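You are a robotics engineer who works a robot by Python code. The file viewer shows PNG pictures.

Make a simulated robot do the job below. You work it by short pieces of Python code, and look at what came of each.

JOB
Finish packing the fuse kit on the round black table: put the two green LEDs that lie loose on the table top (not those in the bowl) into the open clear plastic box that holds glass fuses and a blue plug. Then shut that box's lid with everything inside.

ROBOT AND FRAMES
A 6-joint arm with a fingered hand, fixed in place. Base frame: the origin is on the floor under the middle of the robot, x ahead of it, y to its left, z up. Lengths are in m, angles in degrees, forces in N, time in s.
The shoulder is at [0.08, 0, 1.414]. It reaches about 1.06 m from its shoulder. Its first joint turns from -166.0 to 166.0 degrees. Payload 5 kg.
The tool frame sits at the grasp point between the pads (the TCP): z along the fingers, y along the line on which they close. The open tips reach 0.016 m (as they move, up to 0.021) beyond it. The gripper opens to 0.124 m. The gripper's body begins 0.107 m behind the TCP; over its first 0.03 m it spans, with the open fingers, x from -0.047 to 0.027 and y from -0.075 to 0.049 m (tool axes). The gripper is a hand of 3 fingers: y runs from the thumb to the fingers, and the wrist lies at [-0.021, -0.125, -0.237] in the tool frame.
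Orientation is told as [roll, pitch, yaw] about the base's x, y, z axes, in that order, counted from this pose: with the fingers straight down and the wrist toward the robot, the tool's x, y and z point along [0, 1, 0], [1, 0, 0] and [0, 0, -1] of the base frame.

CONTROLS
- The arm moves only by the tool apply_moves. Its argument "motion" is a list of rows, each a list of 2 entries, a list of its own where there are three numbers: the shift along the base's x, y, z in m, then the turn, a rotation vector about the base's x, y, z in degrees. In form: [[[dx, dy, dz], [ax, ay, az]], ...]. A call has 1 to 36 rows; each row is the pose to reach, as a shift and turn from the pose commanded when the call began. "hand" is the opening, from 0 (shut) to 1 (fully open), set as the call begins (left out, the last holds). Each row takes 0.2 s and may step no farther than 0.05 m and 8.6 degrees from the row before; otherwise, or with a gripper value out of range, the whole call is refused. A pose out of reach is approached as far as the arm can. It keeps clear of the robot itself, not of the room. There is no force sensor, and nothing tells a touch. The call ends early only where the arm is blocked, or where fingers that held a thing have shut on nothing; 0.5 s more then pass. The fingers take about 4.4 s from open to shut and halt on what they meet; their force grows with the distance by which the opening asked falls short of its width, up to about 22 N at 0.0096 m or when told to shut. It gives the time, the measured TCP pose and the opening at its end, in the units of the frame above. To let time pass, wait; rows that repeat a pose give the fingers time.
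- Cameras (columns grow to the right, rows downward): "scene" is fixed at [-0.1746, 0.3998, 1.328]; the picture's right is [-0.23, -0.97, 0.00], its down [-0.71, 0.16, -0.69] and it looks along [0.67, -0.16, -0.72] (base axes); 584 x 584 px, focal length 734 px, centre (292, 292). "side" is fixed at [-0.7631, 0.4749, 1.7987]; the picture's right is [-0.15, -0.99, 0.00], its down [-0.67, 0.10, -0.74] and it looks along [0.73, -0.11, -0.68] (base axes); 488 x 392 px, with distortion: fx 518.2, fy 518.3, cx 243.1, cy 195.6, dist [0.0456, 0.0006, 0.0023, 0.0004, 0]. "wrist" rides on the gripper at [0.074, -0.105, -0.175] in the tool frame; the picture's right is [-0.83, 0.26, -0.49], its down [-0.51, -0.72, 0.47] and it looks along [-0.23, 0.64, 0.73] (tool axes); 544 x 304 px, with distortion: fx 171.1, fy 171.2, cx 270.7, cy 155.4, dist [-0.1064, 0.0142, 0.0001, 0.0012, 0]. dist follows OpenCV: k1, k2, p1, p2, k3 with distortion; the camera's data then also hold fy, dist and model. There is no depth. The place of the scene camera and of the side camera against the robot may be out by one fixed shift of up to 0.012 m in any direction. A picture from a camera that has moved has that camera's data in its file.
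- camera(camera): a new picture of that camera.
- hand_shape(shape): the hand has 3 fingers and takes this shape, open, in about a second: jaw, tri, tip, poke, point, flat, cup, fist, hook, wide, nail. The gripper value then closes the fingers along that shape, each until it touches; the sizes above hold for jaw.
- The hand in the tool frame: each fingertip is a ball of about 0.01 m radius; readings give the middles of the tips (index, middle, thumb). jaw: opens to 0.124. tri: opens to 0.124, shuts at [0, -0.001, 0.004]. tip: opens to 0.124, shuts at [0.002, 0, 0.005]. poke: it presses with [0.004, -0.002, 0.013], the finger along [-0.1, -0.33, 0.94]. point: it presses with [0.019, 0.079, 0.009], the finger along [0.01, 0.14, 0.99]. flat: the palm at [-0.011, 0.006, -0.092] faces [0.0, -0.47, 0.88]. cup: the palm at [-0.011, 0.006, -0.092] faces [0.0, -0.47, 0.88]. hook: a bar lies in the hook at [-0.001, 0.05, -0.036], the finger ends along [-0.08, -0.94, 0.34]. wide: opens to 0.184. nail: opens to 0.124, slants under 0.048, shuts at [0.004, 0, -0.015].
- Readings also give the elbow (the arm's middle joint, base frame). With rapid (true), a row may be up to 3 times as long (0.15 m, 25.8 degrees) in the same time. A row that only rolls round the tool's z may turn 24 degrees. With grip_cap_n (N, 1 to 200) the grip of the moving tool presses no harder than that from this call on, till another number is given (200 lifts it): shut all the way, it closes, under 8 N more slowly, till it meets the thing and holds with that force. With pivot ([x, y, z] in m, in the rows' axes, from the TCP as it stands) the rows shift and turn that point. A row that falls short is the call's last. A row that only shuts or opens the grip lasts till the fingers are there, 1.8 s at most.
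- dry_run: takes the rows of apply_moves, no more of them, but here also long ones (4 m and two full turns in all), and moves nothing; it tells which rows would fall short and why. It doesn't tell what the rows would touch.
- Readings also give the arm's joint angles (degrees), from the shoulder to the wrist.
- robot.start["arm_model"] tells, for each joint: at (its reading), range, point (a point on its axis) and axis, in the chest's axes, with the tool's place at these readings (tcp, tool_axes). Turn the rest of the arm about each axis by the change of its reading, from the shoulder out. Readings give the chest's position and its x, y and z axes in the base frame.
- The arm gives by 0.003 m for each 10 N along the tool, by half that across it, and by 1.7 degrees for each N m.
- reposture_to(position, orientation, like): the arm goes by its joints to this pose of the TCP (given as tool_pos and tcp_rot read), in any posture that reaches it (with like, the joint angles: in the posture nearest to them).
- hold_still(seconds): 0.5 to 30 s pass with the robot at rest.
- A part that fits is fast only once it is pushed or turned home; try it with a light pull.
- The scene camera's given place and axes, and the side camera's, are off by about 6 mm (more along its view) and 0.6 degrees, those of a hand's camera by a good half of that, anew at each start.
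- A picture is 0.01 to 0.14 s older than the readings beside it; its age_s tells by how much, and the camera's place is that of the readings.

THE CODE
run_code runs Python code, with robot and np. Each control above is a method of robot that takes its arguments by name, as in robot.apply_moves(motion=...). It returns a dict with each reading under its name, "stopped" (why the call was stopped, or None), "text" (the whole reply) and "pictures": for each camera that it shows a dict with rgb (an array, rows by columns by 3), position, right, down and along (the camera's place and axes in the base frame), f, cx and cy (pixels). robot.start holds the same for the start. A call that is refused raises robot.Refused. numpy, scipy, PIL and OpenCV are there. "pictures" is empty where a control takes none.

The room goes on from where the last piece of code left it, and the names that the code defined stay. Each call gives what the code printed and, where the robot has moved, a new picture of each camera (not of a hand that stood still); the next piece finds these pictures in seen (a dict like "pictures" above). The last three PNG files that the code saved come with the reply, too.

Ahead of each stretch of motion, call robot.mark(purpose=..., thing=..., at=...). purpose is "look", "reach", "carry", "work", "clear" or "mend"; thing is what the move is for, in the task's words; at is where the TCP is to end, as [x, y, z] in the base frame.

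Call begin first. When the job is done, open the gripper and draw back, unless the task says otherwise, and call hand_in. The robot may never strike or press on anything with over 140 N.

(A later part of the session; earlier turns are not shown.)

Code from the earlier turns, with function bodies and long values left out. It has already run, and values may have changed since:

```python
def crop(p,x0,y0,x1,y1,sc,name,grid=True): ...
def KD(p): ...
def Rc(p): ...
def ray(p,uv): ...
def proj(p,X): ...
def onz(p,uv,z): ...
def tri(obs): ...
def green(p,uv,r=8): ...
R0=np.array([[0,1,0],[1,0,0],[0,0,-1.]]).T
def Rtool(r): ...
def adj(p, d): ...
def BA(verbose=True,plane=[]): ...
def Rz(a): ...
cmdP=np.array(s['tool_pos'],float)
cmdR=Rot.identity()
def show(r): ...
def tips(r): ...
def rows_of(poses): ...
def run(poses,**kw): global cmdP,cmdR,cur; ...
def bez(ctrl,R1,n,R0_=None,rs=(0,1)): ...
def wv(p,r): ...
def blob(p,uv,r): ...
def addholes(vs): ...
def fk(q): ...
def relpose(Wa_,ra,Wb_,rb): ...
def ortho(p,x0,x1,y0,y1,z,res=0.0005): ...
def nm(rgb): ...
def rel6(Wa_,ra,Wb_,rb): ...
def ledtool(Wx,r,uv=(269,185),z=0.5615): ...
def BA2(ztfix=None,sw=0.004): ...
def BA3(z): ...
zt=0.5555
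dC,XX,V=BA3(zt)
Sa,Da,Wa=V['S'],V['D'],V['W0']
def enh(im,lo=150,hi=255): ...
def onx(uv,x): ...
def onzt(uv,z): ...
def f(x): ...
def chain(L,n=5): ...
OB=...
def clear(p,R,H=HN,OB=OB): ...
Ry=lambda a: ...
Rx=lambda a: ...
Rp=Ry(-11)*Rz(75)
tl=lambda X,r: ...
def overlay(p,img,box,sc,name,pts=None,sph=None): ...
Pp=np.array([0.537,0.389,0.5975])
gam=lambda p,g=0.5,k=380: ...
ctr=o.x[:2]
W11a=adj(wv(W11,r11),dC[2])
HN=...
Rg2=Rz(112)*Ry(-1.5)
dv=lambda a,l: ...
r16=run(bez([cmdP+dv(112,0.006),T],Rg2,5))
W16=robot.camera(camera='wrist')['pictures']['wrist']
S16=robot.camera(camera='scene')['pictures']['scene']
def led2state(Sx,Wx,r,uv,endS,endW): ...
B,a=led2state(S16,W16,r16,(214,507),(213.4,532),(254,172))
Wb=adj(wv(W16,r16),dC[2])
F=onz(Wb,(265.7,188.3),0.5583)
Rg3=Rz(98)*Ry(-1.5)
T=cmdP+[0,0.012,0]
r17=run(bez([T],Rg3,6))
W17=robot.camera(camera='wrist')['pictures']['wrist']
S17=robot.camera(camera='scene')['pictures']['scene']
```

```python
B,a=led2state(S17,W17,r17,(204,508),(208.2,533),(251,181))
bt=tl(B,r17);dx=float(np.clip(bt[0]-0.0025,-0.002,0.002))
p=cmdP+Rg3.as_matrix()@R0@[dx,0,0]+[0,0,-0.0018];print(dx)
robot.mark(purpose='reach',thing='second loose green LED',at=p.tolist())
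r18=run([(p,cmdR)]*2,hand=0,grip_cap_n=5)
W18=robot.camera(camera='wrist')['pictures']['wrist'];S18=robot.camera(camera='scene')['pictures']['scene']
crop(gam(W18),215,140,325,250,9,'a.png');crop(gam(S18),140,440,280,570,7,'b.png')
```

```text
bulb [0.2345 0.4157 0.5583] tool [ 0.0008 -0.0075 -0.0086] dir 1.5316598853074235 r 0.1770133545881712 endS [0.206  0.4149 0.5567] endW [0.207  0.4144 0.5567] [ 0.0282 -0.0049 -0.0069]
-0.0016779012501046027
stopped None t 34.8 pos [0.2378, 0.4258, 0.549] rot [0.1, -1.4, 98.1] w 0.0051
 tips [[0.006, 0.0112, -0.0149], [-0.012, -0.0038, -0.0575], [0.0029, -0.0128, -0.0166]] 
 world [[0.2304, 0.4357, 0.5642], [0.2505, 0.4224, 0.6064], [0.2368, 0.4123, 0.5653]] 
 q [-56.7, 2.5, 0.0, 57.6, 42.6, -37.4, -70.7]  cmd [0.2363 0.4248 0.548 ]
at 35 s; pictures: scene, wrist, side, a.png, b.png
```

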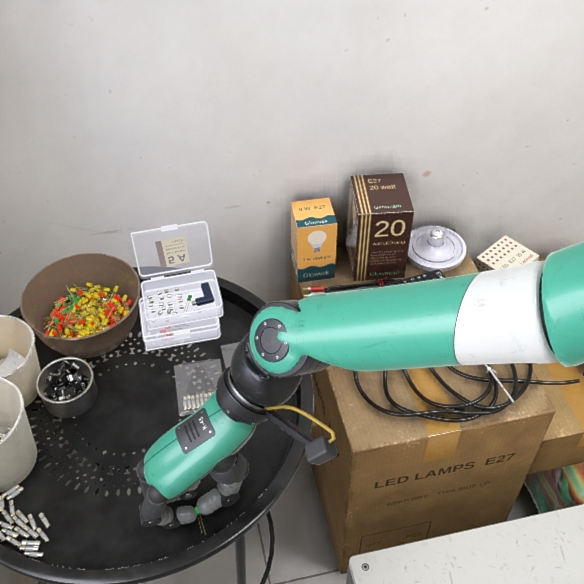

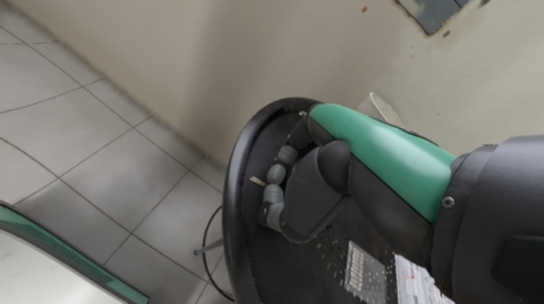

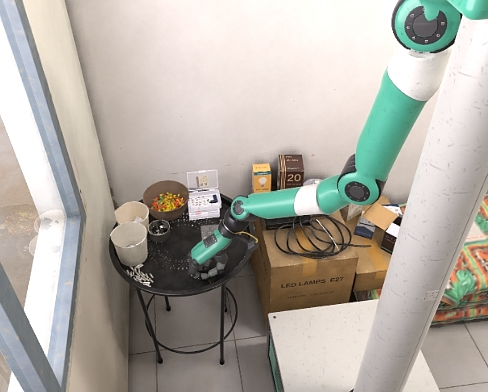

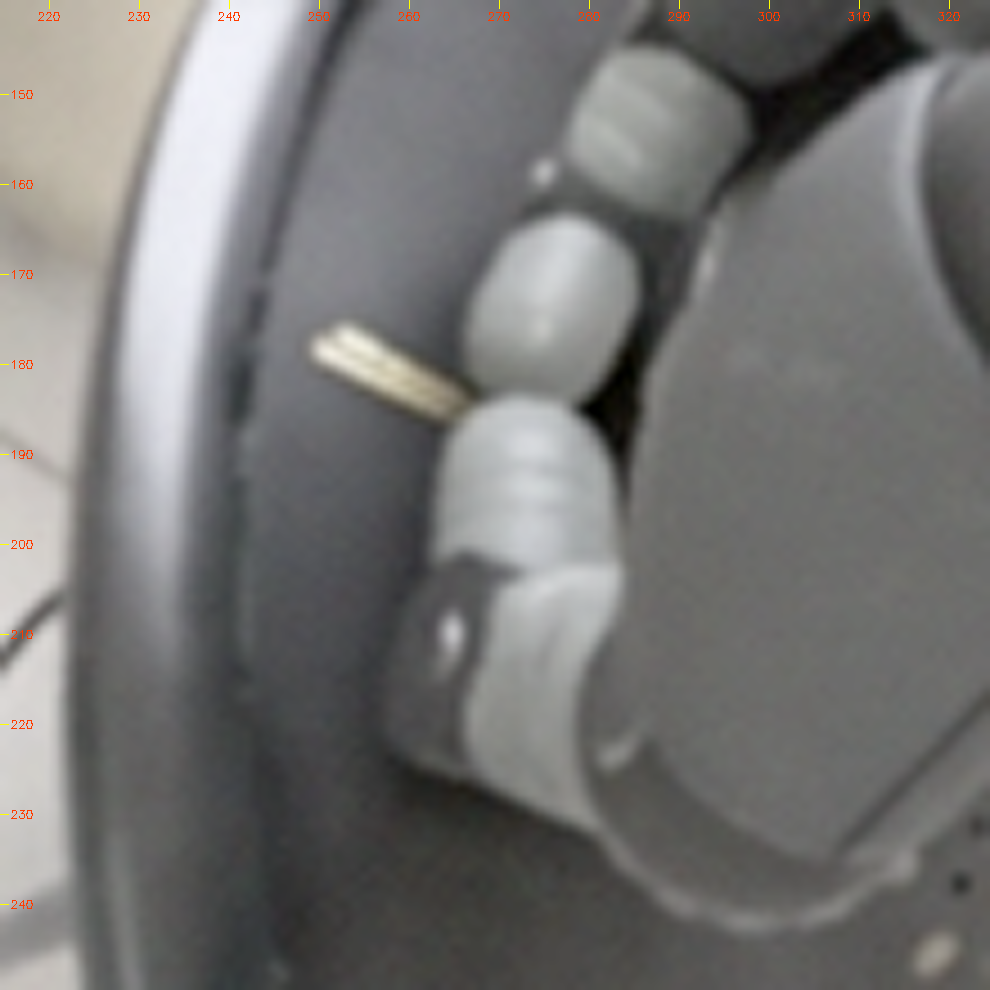

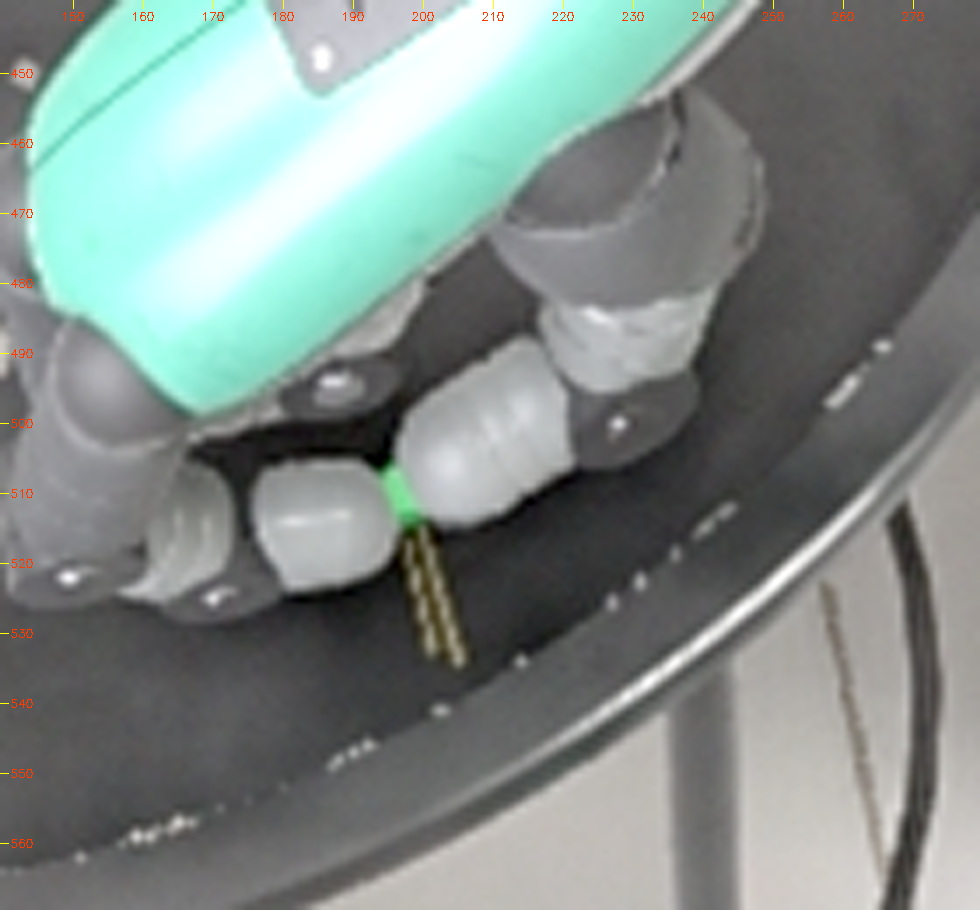

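```python
p=cmdP.copy()
robot.mark(purpose='carry',thing='second loose green LED',at=(p+[0,0,0.032]).tolist())
r19=run([(p+[0,0,0.008*i],cmdR) for i in range(1,5)])
W19=robot.camera(camera='wrist')['pictures']['wrist'];S19=robot.camera(camera='scene')['pictures']['scene']
crop(gam(W19),215,140,325,250,9,'a.png');crop(gam(S19),140,440,280,570,7,'b.png');crop(S19,120,210,235,360,7,'c.png')
```

```text
stopped None t 36.2 pos [0.2379, 0.4225, 0.5816] rot [0.0, -1.3, 98.1] w 0.0001
 tips [[0.0075, 0.0082, -0.014], [-0.012, -0.0043, -0.0674], [0.0028, -0.0116, -0.0166]] 
 world [[0.2294, 0.4292, 0.5958], [0.2506, 0.4184, 0.6489], [0.2368, 0.4103, 0.5979]] 
 q [-56.5, -0.7, 0.0, 67.2, 37.7, -42.4, -64.5]  cmd [0.2363 0.4248 0.58  ]
at 36 s; pictures: scene, wrist, side, a.png, b.png, c.png
```

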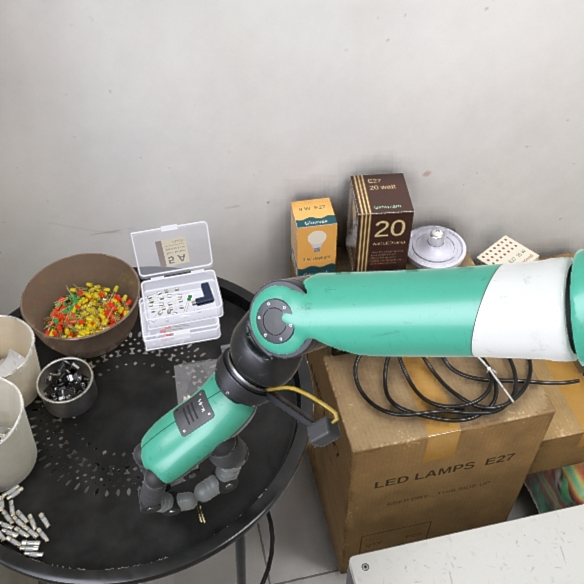

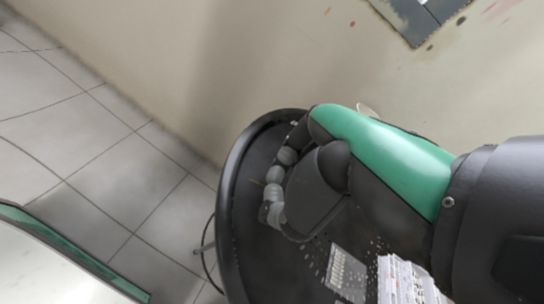

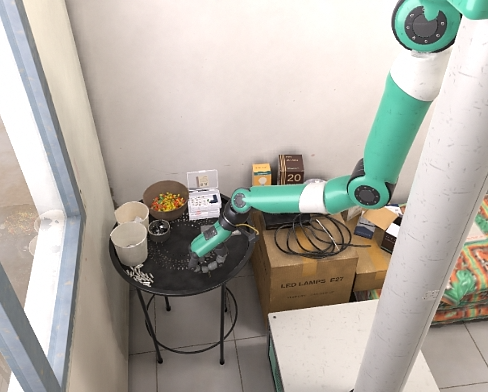

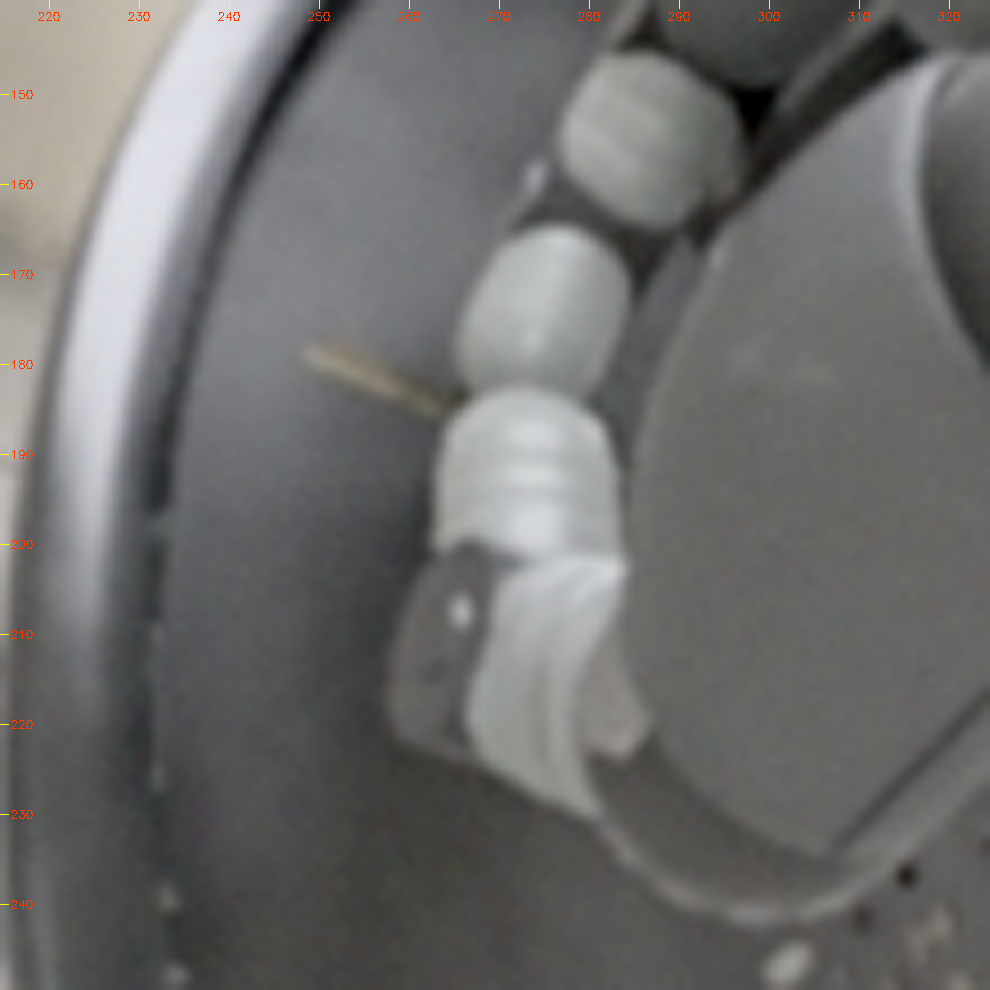

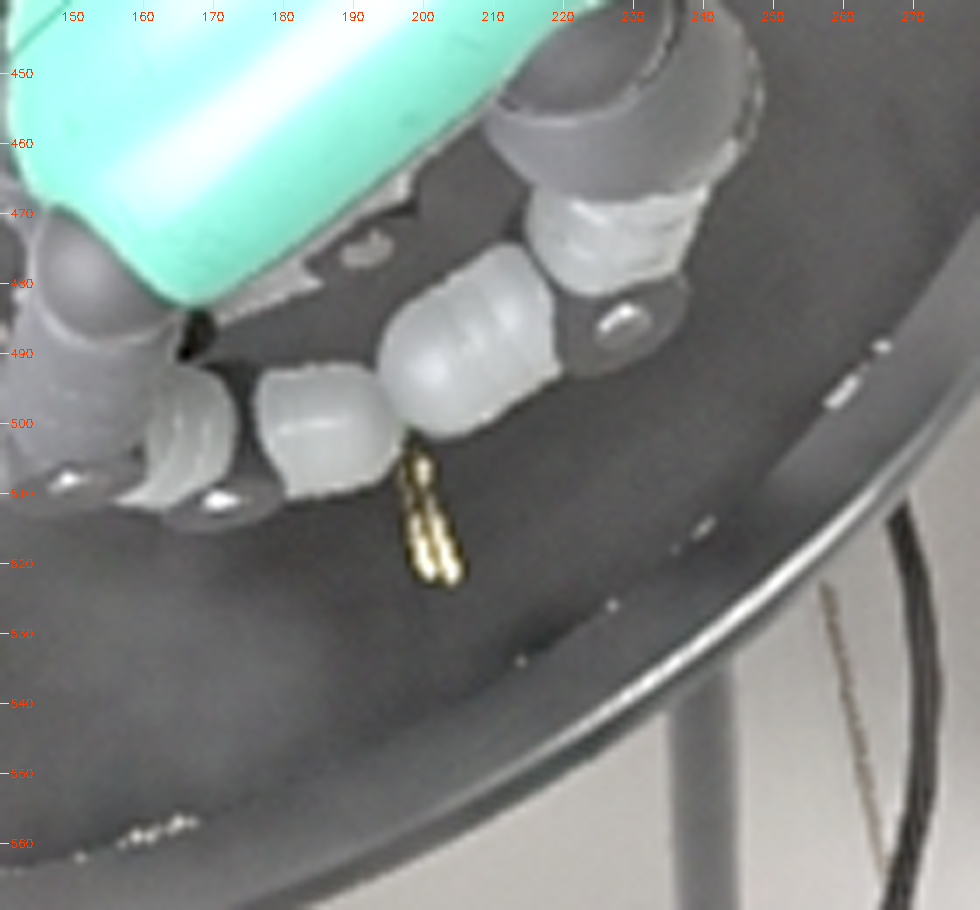

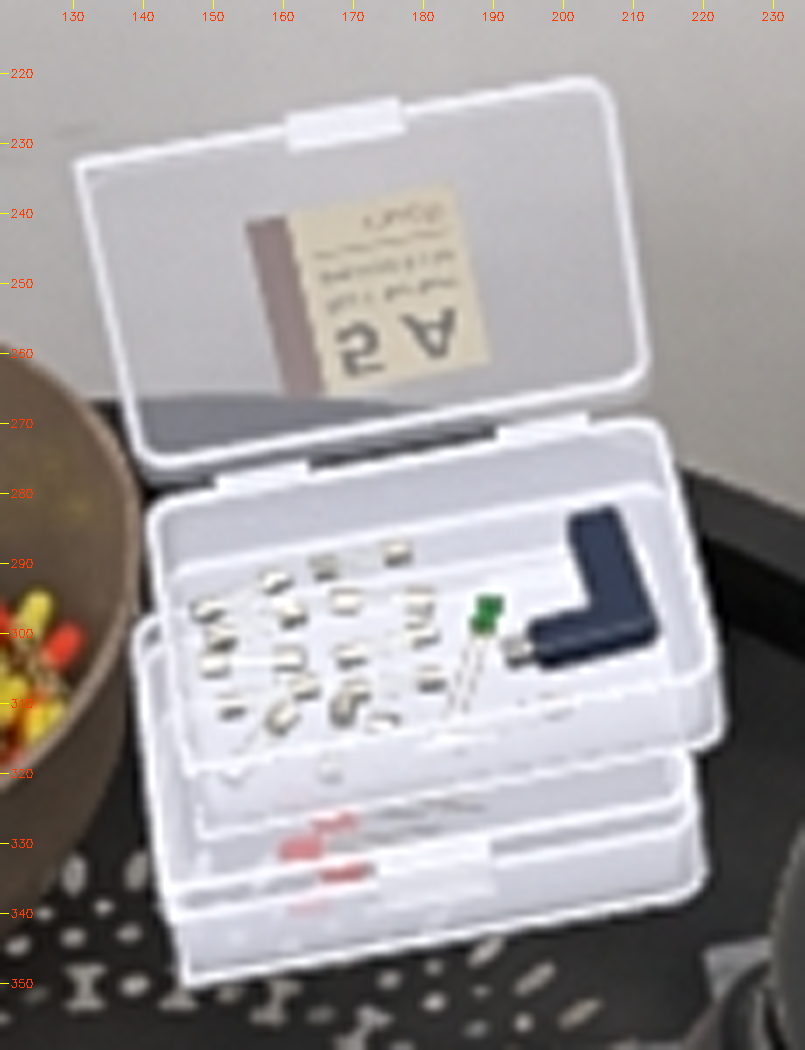

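```python
Wb=adj(wv(W19,r19),dC[2]);X,e=tri([(Sa,(204,522.8)),(Wb,(248.3,179))]);print(tl(X,r19),e)
Rp2=Ry(-11)*Rz(78);Pp2=np.array([0.5395,0.3895,0.598]);print(clear(Pp2,Rp2,HN,OB),clear(Pp,Rp,HN,OB))
path=bez([[0.26,0.42,0.66],[0.525,0.3895,0.71],Pp2],Rp2,24,rs=(0,0.7))
print([min(clear(p,R,HN,OB).values()) for p,R in path]);print([(p+R.as_matrix()@R0@tl(X,r19))[[0,2]].round(3).tolist() for p,R in path[-9:]])
d=robot.dry_run(motion=rows_of(path));assert d['text'].startswith('every')
robot.mark(purpose='carry',thing='second loose green LED',at=Pp2.tolist())
r20=run(path)
W20=robot.camera(camera='wrist')['pictures']['wrist'];S20=robot.camera(camera='scene')['pictures']['scene']
crop(W20,200,100,370,250,6,'a.png');crop(S20,110,190,270,360,6,'b.png')
```

```text
[ 0.031  -0.0007  0.0001] [array([-0.4, -0.5]), array([-0.6,  0. ])]
{'rim': 2.5, 'lid': 8.4, 'bowl': 2.9, 'plug': 5.8, 'trim': 38.1} {'rim': 1.6, 'lid': 9.2, 'bowl': 3.5, 'plug': 5.1, 'trim': 39.0}
[27.0, 31.4, 38.6, 48.1, 59.1, 70.9, 83.0, 94.7, 105.4, 114.6, 112.7, 100.3, 86.0, 73.5, 62.5, 52.9, 43.9, 35.0, 26.4, 18.9, 12.7, 7.7, 4.0, 2.5]
[[0.446, 0.652], [0.464, 0.646], [0.48, 0.638], [0.492, 0.628], [0.501, 0.617], [0.506, 0.607], [0.508, 0.599], [0.509, 0.594], [0.51, 0.592]]
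stopped None t 41.5 pos [0.5394, 0.3898, 0.598] rot [-10.8, -2.4, 78.1] w 0.0001
 tips [[0.0075, 0.0082, -0.014], [-0.012, -0.0043, -0.0674], [0.0028, -0.0116, -0.0166]] 
 world [[0.5312, 0.3994, 0.6107], [0.5371, 0.383, 0.6662], [0.5311, 0.379, 0.6133]] 
 q [-32.6, 20.2, 0.0, 41.7, 40.2, -32.6, -77.7]  cmd [0.5395 0.3895 0.598 ]
at 41 s; pictures: scene, wrist, side, a.png, b.png
```

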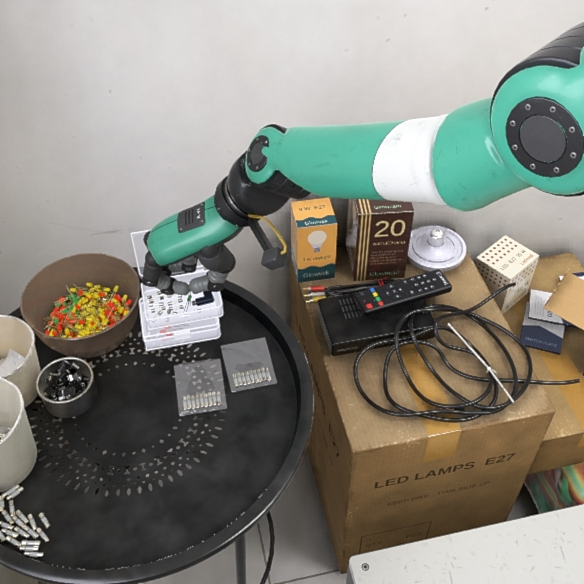

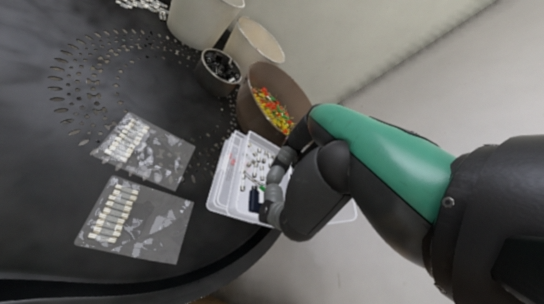

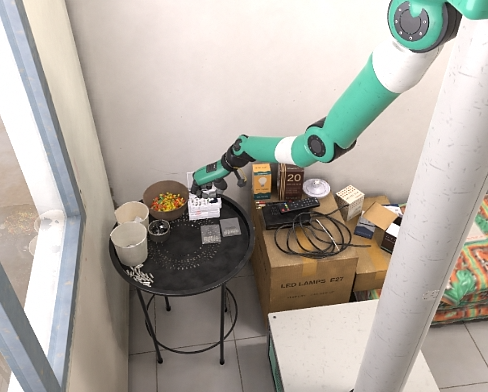

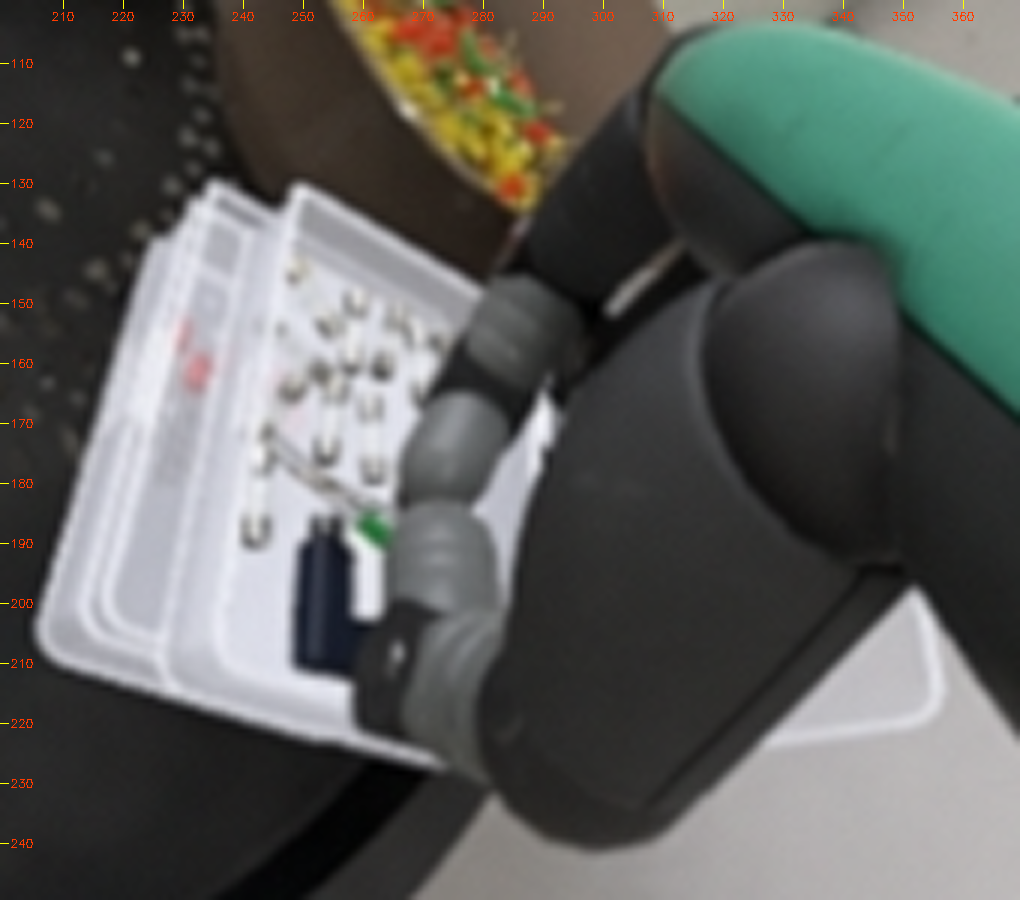

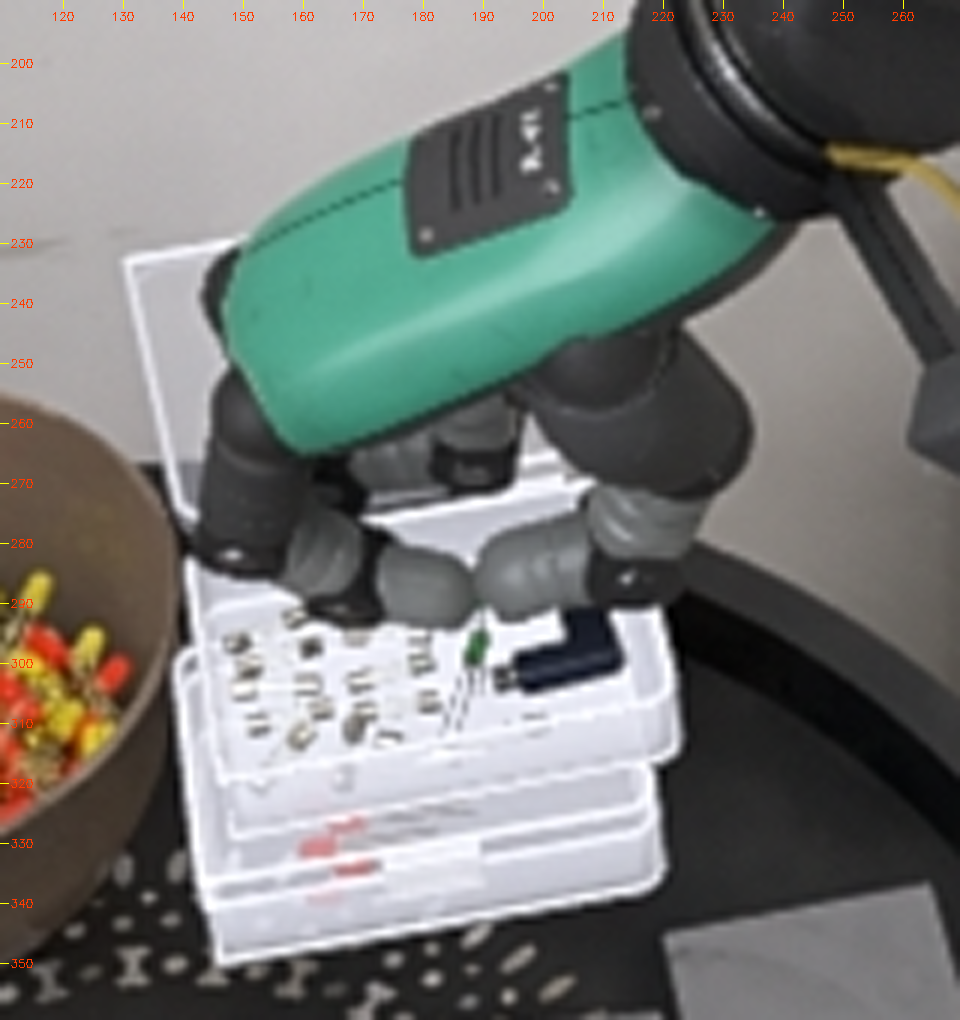

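```python
robot.mark(purpose='clear',thing='second loose green LED',at=Pp2.tolist())
r21=run([(cmdP,cmdR)],hand=0.105)
W21=robot.camera(camera='wrist')['pictures']['wrist'];S21=robot.camera(camera='scene')['pictures']['scene']
crop(W21,200,100,370,250,6,'a.png');crop(S21,130,250,240,350,9,'b.png')
```

```text
stopped None t 42.7 pos [0.5395, 0.3899, 0.5982] rot [-10.8, -2.4, 78.1] w 0.0119
 tips [[0.0051, 0.0163, -0.0144], [-0.0123, -0.004, -0.0578], [0.0032, -0.0175, -0.0162]] 
 world [[0.5352, 0.4069, 0.6121], [0.5394, 0.3833, 0.6571], [0.5297, 0.3734, 0.6128]] 
 q [-32.6, 20.2, 0.0, 41.8, 40.2, -32.6, -77.7]  cmd [0.5395 0.3895 0.598 ]
at 44 s; pictures: scene, wrist, side, a.png, b.png
```

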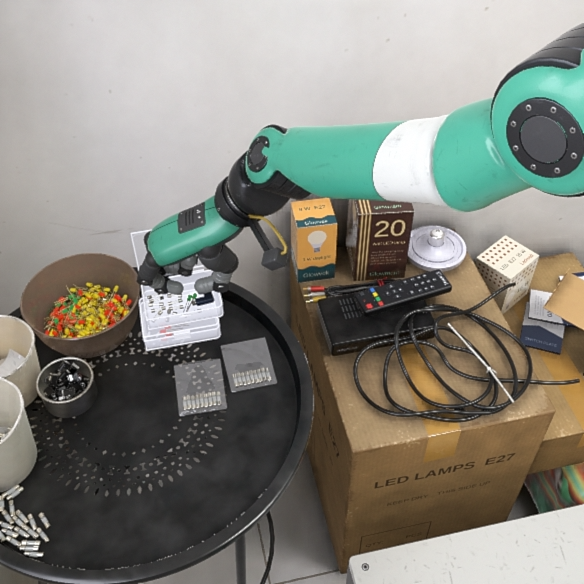

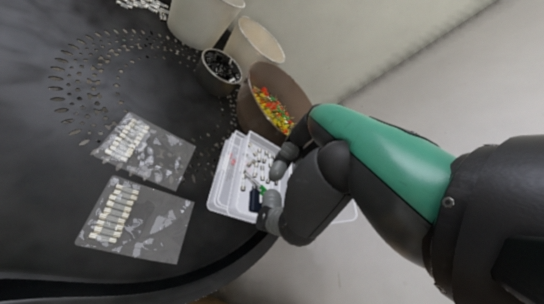

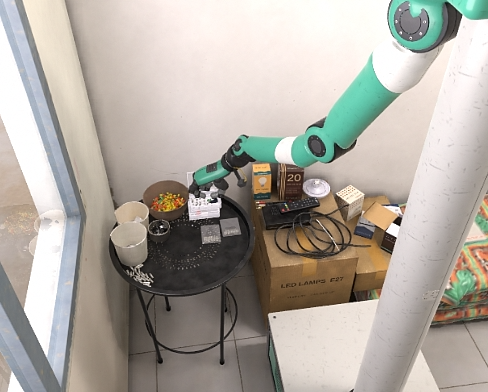

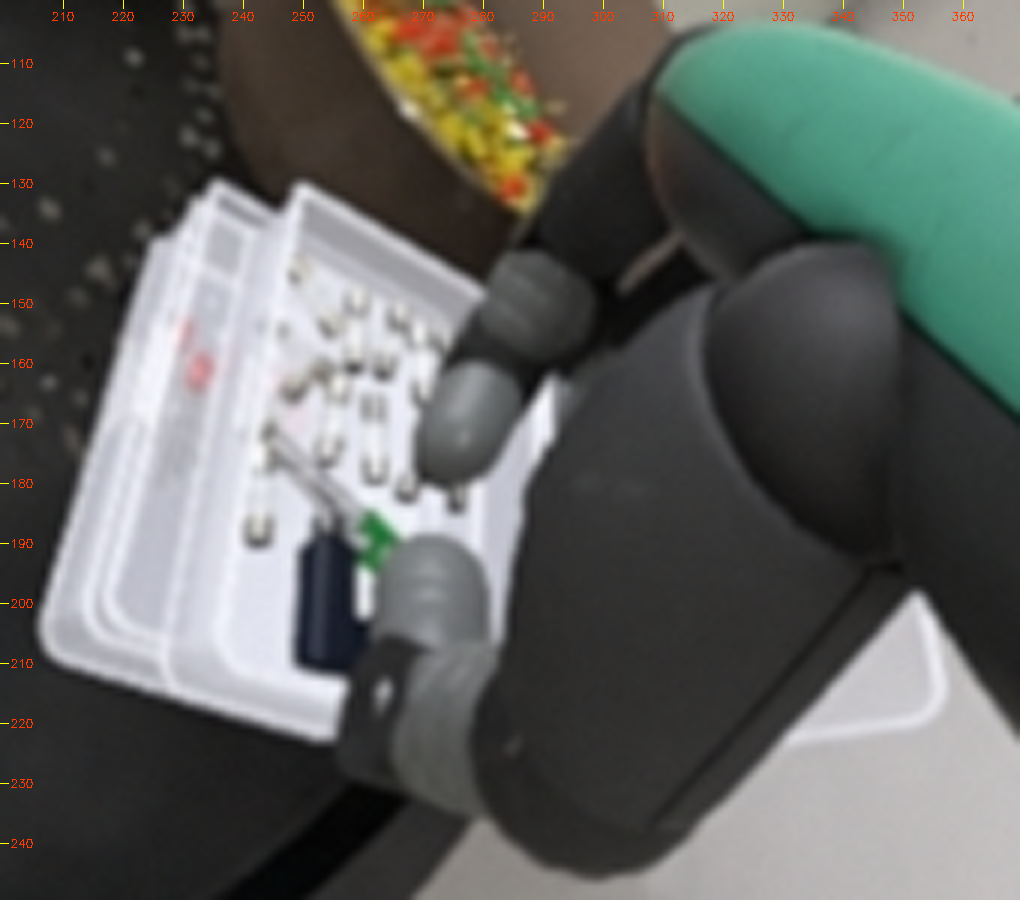

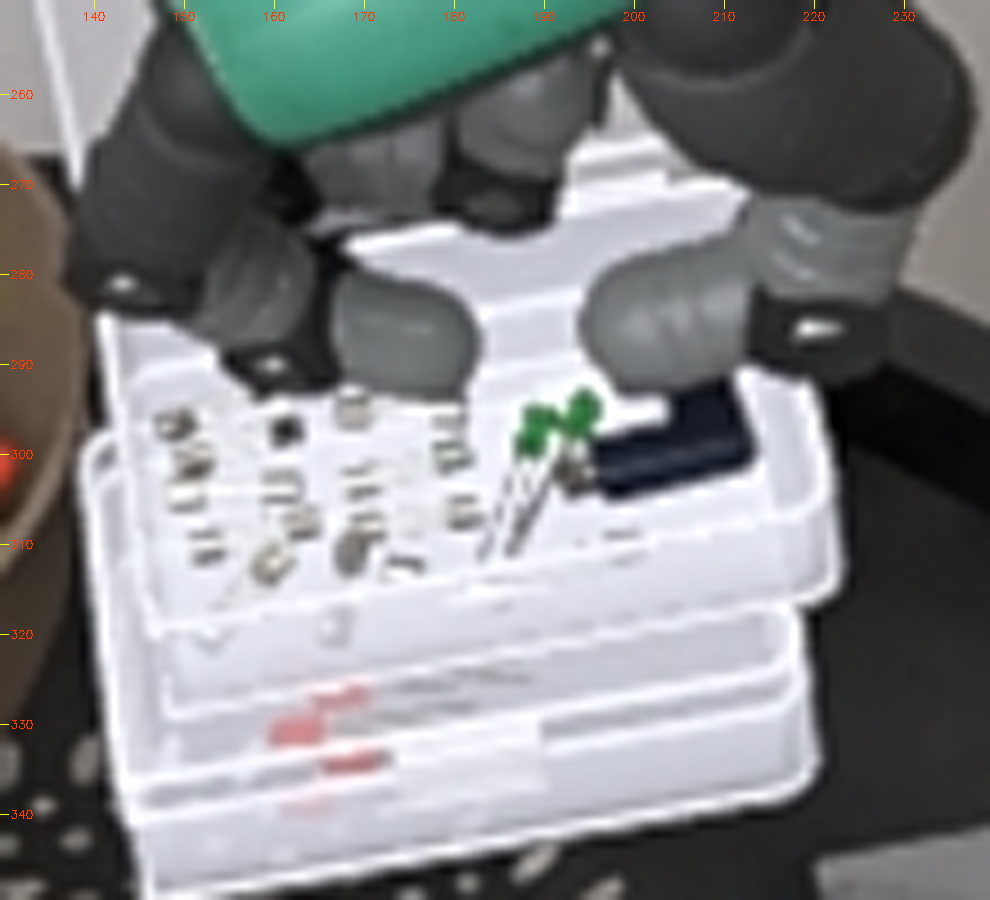

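```python
W21a=adj(wv(W21,r21),dC[2]);W2a=V['W2']
for n,o_ in {'wall':[(Sa,(267.3,202)),(Wa,(246.5,143)),(Da,(242.2,164))],
'hingeL':[(Sa,(157,277.8)),(Wa,(163.3,143.5))],'hingeR':[(Sa,(197,271)),(Wa,(183.3,154.7))],
'lidBL':[(Sa,(140.5,275)),(Wa,(157.6,136.5))],'lidBR':[(Sa,(211,263.3)),(Wa,(193.3,155.5))],
'labTL':[(Sa,(154.7,241.3)),(W11a,(314.3,65.5)),(W2a,(344.7,67.3))],'labBL':[(Sa,(160.2,266.6)),(W11a,(302.3,83)),(W2a,(329.7,85))],
'lidTR':[(Sa,(205.5,221.7)),(W21a,(354.5,218)),(Wa,(200.3,138))],
'latchtip':[(Sa,(169.3,229.8)),(W11a,(332,62.3)),(Wa,(177.7,128.5))],
'led2':[(Sa,(194,295.5)),(W21a,(262,193))],'led1':[(Sa,(189,297.3)),(W21a,(262.5,188))]}.items(): print(n,*tri(o_))
for u in [(146,349.5),(219,337.5)]: print('low box foot',onz(Sa,u,zt))
for u in [(139,299),(144,337)]: print('low box top',onz(Sa,u,0.583))
for pos,yaw in [([0.605,0.402,0.665],55),([0.605,0.402,0.71],55),([0.505,0.402,0.61],55)]:
    print(robot.dry_run(motion=rows_of([(pos,Rz(yaw))]))['text'])
```

```text
wall [0.7544 0.2386 0.5497] [array([-0.2,  0.4]), array([0.1, 0.1]), array([-0. , -0.2])]
hingeL [0.5659 0.4296 0.6043] [array([0.3, 0.2]), array([-0.1, -0.2])]
hingeR [0.5656 0.3739 0.6054] [array([0.2, 0.1]), array([-0.1, -0.1])]
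lidBL [0.5737 0.451  0.6068] [array([0.5, 0.3]), array([-0.1, -0.3])]
lidBR [0.5782 0.3529 0.6039] [array([0., 0.]), array([-0., -0.])]
labTL [0.585  0.4241 0.655 ] [array([0.1, 0. ]), array([ 0. , -0.2]), array([-0. ,  0.1])]
labBL [0.5764 0.4225 0.6144] [array([0.5, 0.2]), array([ 0. , -0.4]), array([-0.2,  0.1])]
lidTR [0.5869 0.3533 0.6748] [array([-0.4, -0.2]), array([0.4, 1.2]), array([-0.4,  0.1])]
latchtip [0.5738 0.4024 0.6821] [array([-0.2, -0.4]), array([0. , 0.4]), array([-0.2, -0. ])]
led2 [0.5299 0.3842 0.5956] [array([-0., -0.]), array([-0.1,  0. ])]
led1 [0.5307 0.3914 0.5935] [array([-0.2, -0.4]), array([-0.5,  0.1])]
low box foot [0.4833 0.4597 0.5555]
low box foot [0.4819 0.3603 0.5555]
low box top [0.5524 0.4592 0.583 ]
low box top [0.4821 0.4583 0.583 ]
every row is in reach
fingertips at the last pose, as now bent (base frame): [[0.611, 0.418, 0.68], [0.613, 0.391, 0.723], [0.593, 0.388, 0.682]]
every row is in reach
fingertips at the last pose, as now bent (base frame): [[0.611, 0.418, 0.725], [0.613, 0.391, 0.768], [0.593, 0.388, 0.727]]
every row is in reach
fingertips at the last pose, as now bent (base frame): [[0.511, 0.418, 0.625], [0.513, 0.391, 0.668], [0.493, 0.388, 0.627]]
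at 44 s; pictures: scene, wrist, side
```

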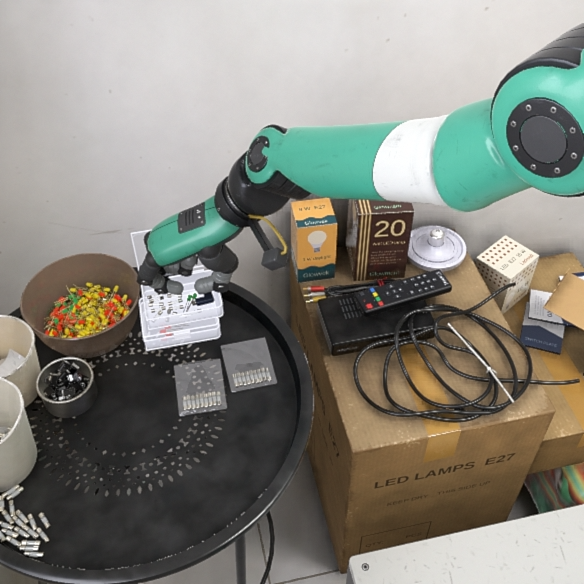

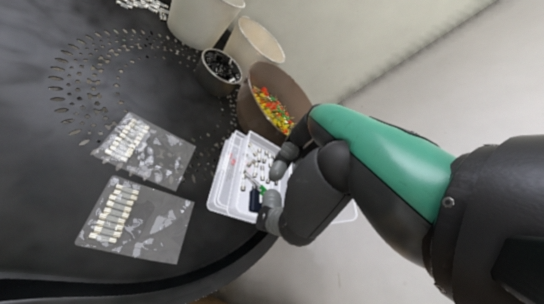

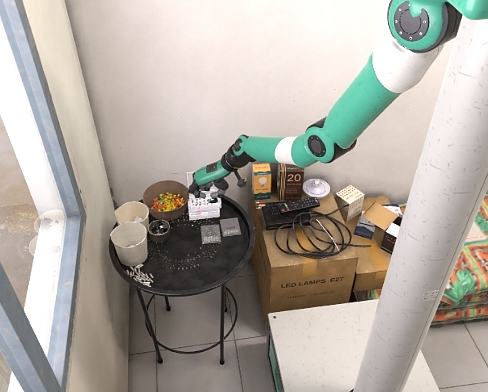

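```python
Rl=Rz(55);T=np.array([0.565,0.40,0.718])
path=bez([[0.528,0.3895,0.66],[0.53,0.395,0.715],T],Rl,11,rs=(0.35,1))
print([min(clear(p,R,HN,OB).values()) for p,R in path])
assert min([clear(p,R,HN,OB)['lid'] for p,R in path])>7
robot.mark(purpose='clear',thing='second loose green LED',at=T.tolist())
r22=run(path,grip_cap_n=200)
robot.mark(purpose='reach',thing="the box's lid",at=[0.607,0.40,0.66])
r22=robot.hand_shape(shape='poke');show(r22)
W22=robot.camera(camera='wrist')['pictures']['wrist'];S22=robot.camera(camera='scene')['pictures']['scene']
crop(W22,180,100,370,270,5,'a.png');crop(S22,100,120,280,360,4.5,'b.png')
```

```text
[4.9, 10.5, 14.0, 15.2, 21.7, 32.6, 35.5, 39.7, 42.1, 42.7, 42.7]
stopped None t 46.1 pos [0.5658, 0.3998, 0.718] rot [0.1, 0.2, 55.2] w 0.0127
 tips [[0.0051, 0.0163, -0.0144], [-0.0119, -0.0036, -0.0571], [0.0032, -0.0175, -0.0162]] 
 world [[0.571, 0.4161, 0.7324], [0.5737, 0.3902, 0.7751], [0.5532, 0.3873, 0.7343]] 
 q [-33.4, 16.5, 0.0, 68.7, 16.8, -51.6, -28.3]  cmd [0.565 0.4   0.718]
stopped None t 47.7 pos [0.5658, 0.3995, 0.7178] rot [0.0, 0.1, 55.3] w 0.0
 tips [[0.003, 0.0092, 0.0062], [-0.0128, -0.004, -0.0551], [0.0132, 0.0009, -0.0475]] 
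 world [[0.5686, 0.4088, 0.7116], [0.5741, 0.389, 0.7729], [0.5555, 0.4078, 0.7653]] 
 q [-33.3, 16.4, 0.0, 68.8, 16.8, -51.6, -28.4]  cmd [0.565 0.4   0.718]
at 48 s; pictures: scene, wrist, side, a.png, b.png
```

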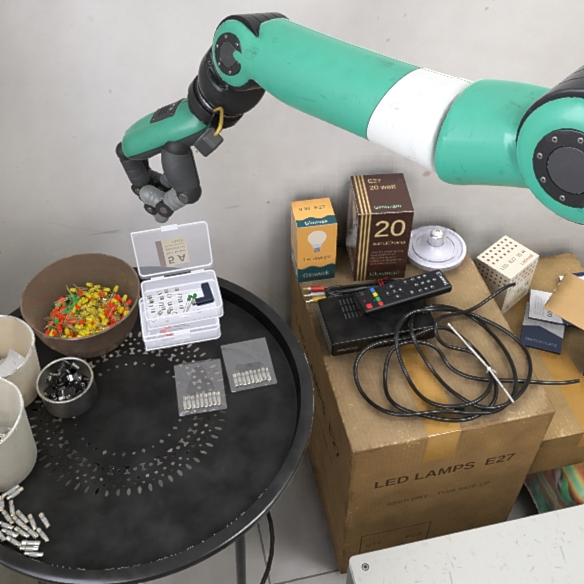

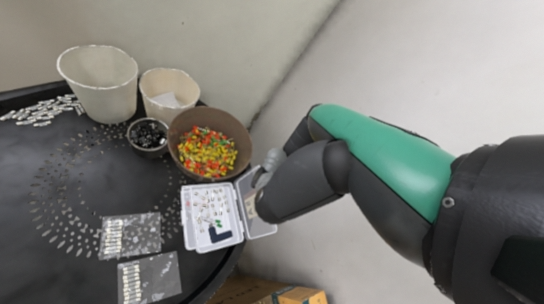

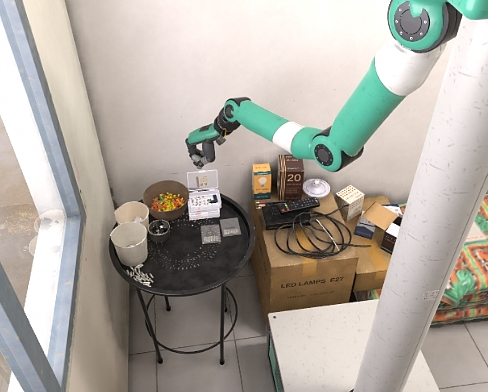

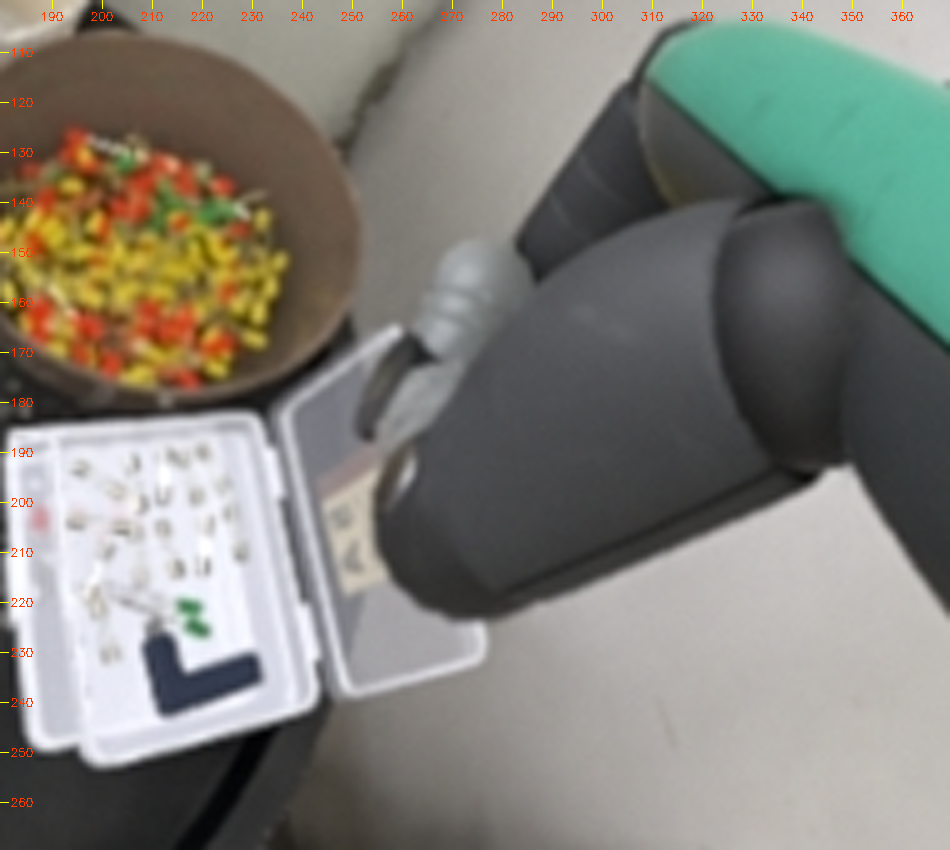

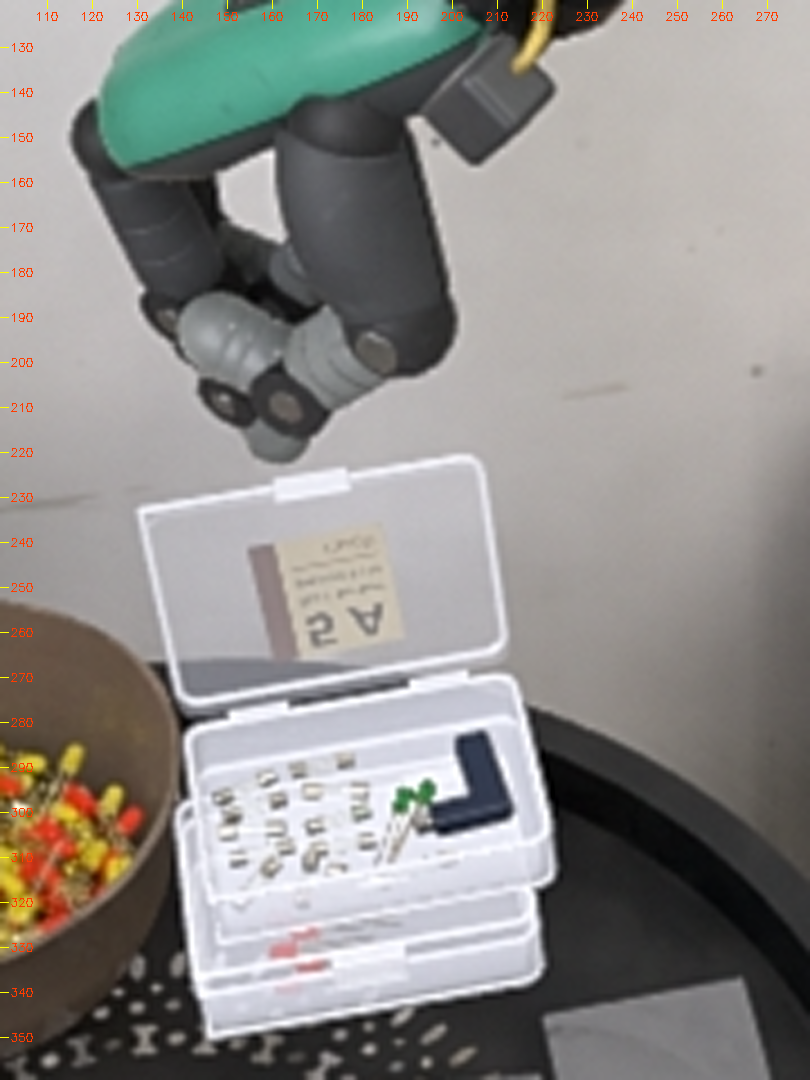

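```python
Wb=adj(wv(W22,r22),dC[2]);print(proj(Sa,tips(r22)))
for n,a,b in [('IP',(163,209.5),(254.5,178)),('MCP',(183,197.5),(259.3,195.5)),('hingeL',(157,277.8),(234.8,194)),('hingeR',(197,271),(242,225)),('TR',(205.5,221.7),(276,231)),('TL',(130.5,233),(258.5,165)),('BR',(211,263.3),(249.5,238)),('l1',(189,297.3),(217.5,221)),('l2',(194,295.5),(219,225.3))]:
    X,e=tri([(Sa,a),(Wb,b)]);print(n,X,e,tl(X,r22))
Hg=np.array([0.566,0,0.6045]);ft_=np.array(r22['fingertips'][0])
def lidpt(th,s_,n_,y):
    t=np.radians(th);return Hg+s_*np.array([-np.cos(t),0,np.sin(t)])+n_*np.array([np.sin(t),0,np.cos(t)])+[0,y,0]
def lidob(th):
    return {'lid':np.array([lidpt(th,s_,0.008,y) for s_ in np.linspace(0.003,0.075,25) for y in np.linspace(0.351,0.452,35)]),'latch':np.array([lidpt(th,0.0785,n_,y) for n_ in np.linspace(-0.008,0.008,6) for y in np.linspace(0.389,0.416,10)]),'bowl':OB['bowl']}
TH=np.vstack([chain([(0.0132,0.0009,-0.0475,.0105),(0.005,-0.015,-0.025,.013),(0,-0.043,-0.055,.015)]),chain([(-0.013,-0.004,-0.055,.01),(-0.014,0.003,-0.034,.011),(-0.016,0.036,-0.041,.012)])])
IX=chain([(0.003,0.0092,0.0062,.0095),(0.006,0.022,-0.015,.0105),(0.008,0.032,-0.043,.011)])
for R in (Rz(55),Ry(6)*Rz(55)):
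  for s_ in (0.063,0.067):
    for th in (101,70,30,0):
        p=lidpt(th,s_,0.0175,0.397)-R.as_matrix()@R0@ft_;print(s_,th,p,clear(p,R,TH,lidob(th)),clear(p,R,IX,lidob(th)))
```

```text
[[161.6078 215.6557]
 [170.4173 172.5578]
 [157.4379 188.9436]]
IP [0.5288 0.4049 0.7538] [array([0.4, 0.2]), array([ 0.2, -0.5])] [ 0.0334 -0.0167 -0.036 ]
MCP [0.5128 0.3804 0.7813] [array([-0.4, -0.2]), array([-0.2,  0.7])] [ 0.0327 -0.046  -0.0634]
hingeL [0.5672 0.4302 0.6036] [array([-0.1, -0. ]), array([-0. ,  0.1])] [0.0163 0.0263 0.1142]
hingeR [0.5697 0.3749 0.6019] [array([-0.6, -0. ]), array([0. , 0.5])] [-0.0172 -0.0178  0.1159]
TR [0.5873 0.3527 0.674 ] [array([ 0.1, -0. ]), array([-0. , -0.1])] [-0.0443 -0.0262  0.0439]
TL [0.5858 0.4532 0.6755] [array([-0., -0.]), array([-0. ,  0.1])] [0.0141 0.0556 0.0422]
BR [0.5769 0.3526 0.6051] [array([ 0.2, -0. ]), array([-0. , -0.2])] [-0.0358 -0.032   0.1127]
l1 [0.5332 0.3913 0.5901] [array([-0.,  0.]), array([-0.,  0.])] [ 0.0222 -0.0251  0.1277]
l2 [0.5344 0.384  0.5907] [array([0.1, 0. ]), array([ 0. , -0.1])] [ 0.017  -0.0304  0.1271]
0.063 101 [0.5924 0.3877 0.6692] {'lid': 6.6, 'latch': 3.2, 'bowl': 90.9} {'lid': 0.0, 'latch': -0.1, 'bowl': 66.7}
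0.063 70 [0.5581 0.3877 0.6759] {'lid': 10.3, 'latch': 9.6, 'bowl': 91.0} {'lid': 0.1, 'latch': 6.7, 'bowl': 61.5}
0.063 30 [0.5174 0.3877 0.6574] {'lid': 20.4, 'latch': 20.5, 'bowl': 71.7} {'lid': 0.1, 'latch': 8.7, 'bowl': 50.1}
0.063 0 [0.5002 0.3877 0.6282] {'lid': 27.9, 'latch': 29.1, 'bowl': 48.4} {'lid': 0.1, 'latch': 8.7, 'bowl': 37.9}
0.067 101 [0.5931 0.3877 0.6731] {'lid': 9.9, 'latch': 6.4, 'bowl': 93.6} {'lid': 0.1, 'latch': -0.1, 'bowl': 68.9}
0.067 70 [0.5567 0.3877 0.6796] {'lid': 14.2, 'latch': 13.1, 'bowl': 93.6} {'lid': 0.2, 'latch': 4.5, 'bowl': 63.6}
0.067 30 [0.5139 0.3877 0.6594] {'lid': 22.6, 'latch': 22.3, 'bowl': 73.2} {'lid': 0.2, 'latch': 5.4, 'bowl': 51.6}
0.067 0 [0.4962 0.3877 0.6282] {'lid': 28.4, 'latch': 29.3, 'bowl': 48.5} {'lid': 0.2, 'latch': 5.4, 'bowl': 38.9}
0.063 101 [0.593  0.3877 0.6695] {'lid': 6.7, 'latch': 4.8, 'bowl': 92.5} {'lid': 0.1, 'latch': 1.6, 'bowl': 66.7}
0.063 70 [0.5587 0.3877 0.6761] {'lid': 11.6, 'latch': 10.9, 'bowl': 91.6} {'lid': 0.1, 'latch': 7.4, 'bowl': 61.5}
0.063 30 [0.518  0.3877 0.6576] {'lid': 22.0, 'latch': 22.3, 'bowl': 69.1} {'lid': 0.1, 'latch': 8.7, 'bowl': 49.8}
0.063 0 [0.5008 0.3877 0.6285] {'lid': 29.2, 'latch': 30.6, 'bowl': 46.0} {'lid': 0.1, 'latch': 8.7, 'bowl': 37.3}
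0.067 101 [0.5938 0.3877 0.6734] {'lid': 10.4, 'latch': 8.1, 'bowl': 95.3} {'lid': 0.2, 'latch': 1.1, 'bowl': 68.9}
0.067 70 [0.5574 0.3877 0.6799] {'lid': 15.4, 'latch': 14.3, 'bowl': 94.4} {'lid': 0.2, 'latch': 5.1, 'bowl': 63.6}
0.067 30 [0.5146 0.3877 0.6596] {'lid': 23.9, 'latch': 23.8, 'bowl': 70.5} {'lid': 0.2, 'latch': 5.4, 'bowl': 51.2}
0.067 0 [0.4968 0.3877 0.6285] {'lid': 29.4, 'latch': 30.5, 'bowl': 46.0} {'lid': 0.2, 'latch': 5.4, 'bowl': 38.1}
at 48 s; pictures: none, as the robot has not moved
```

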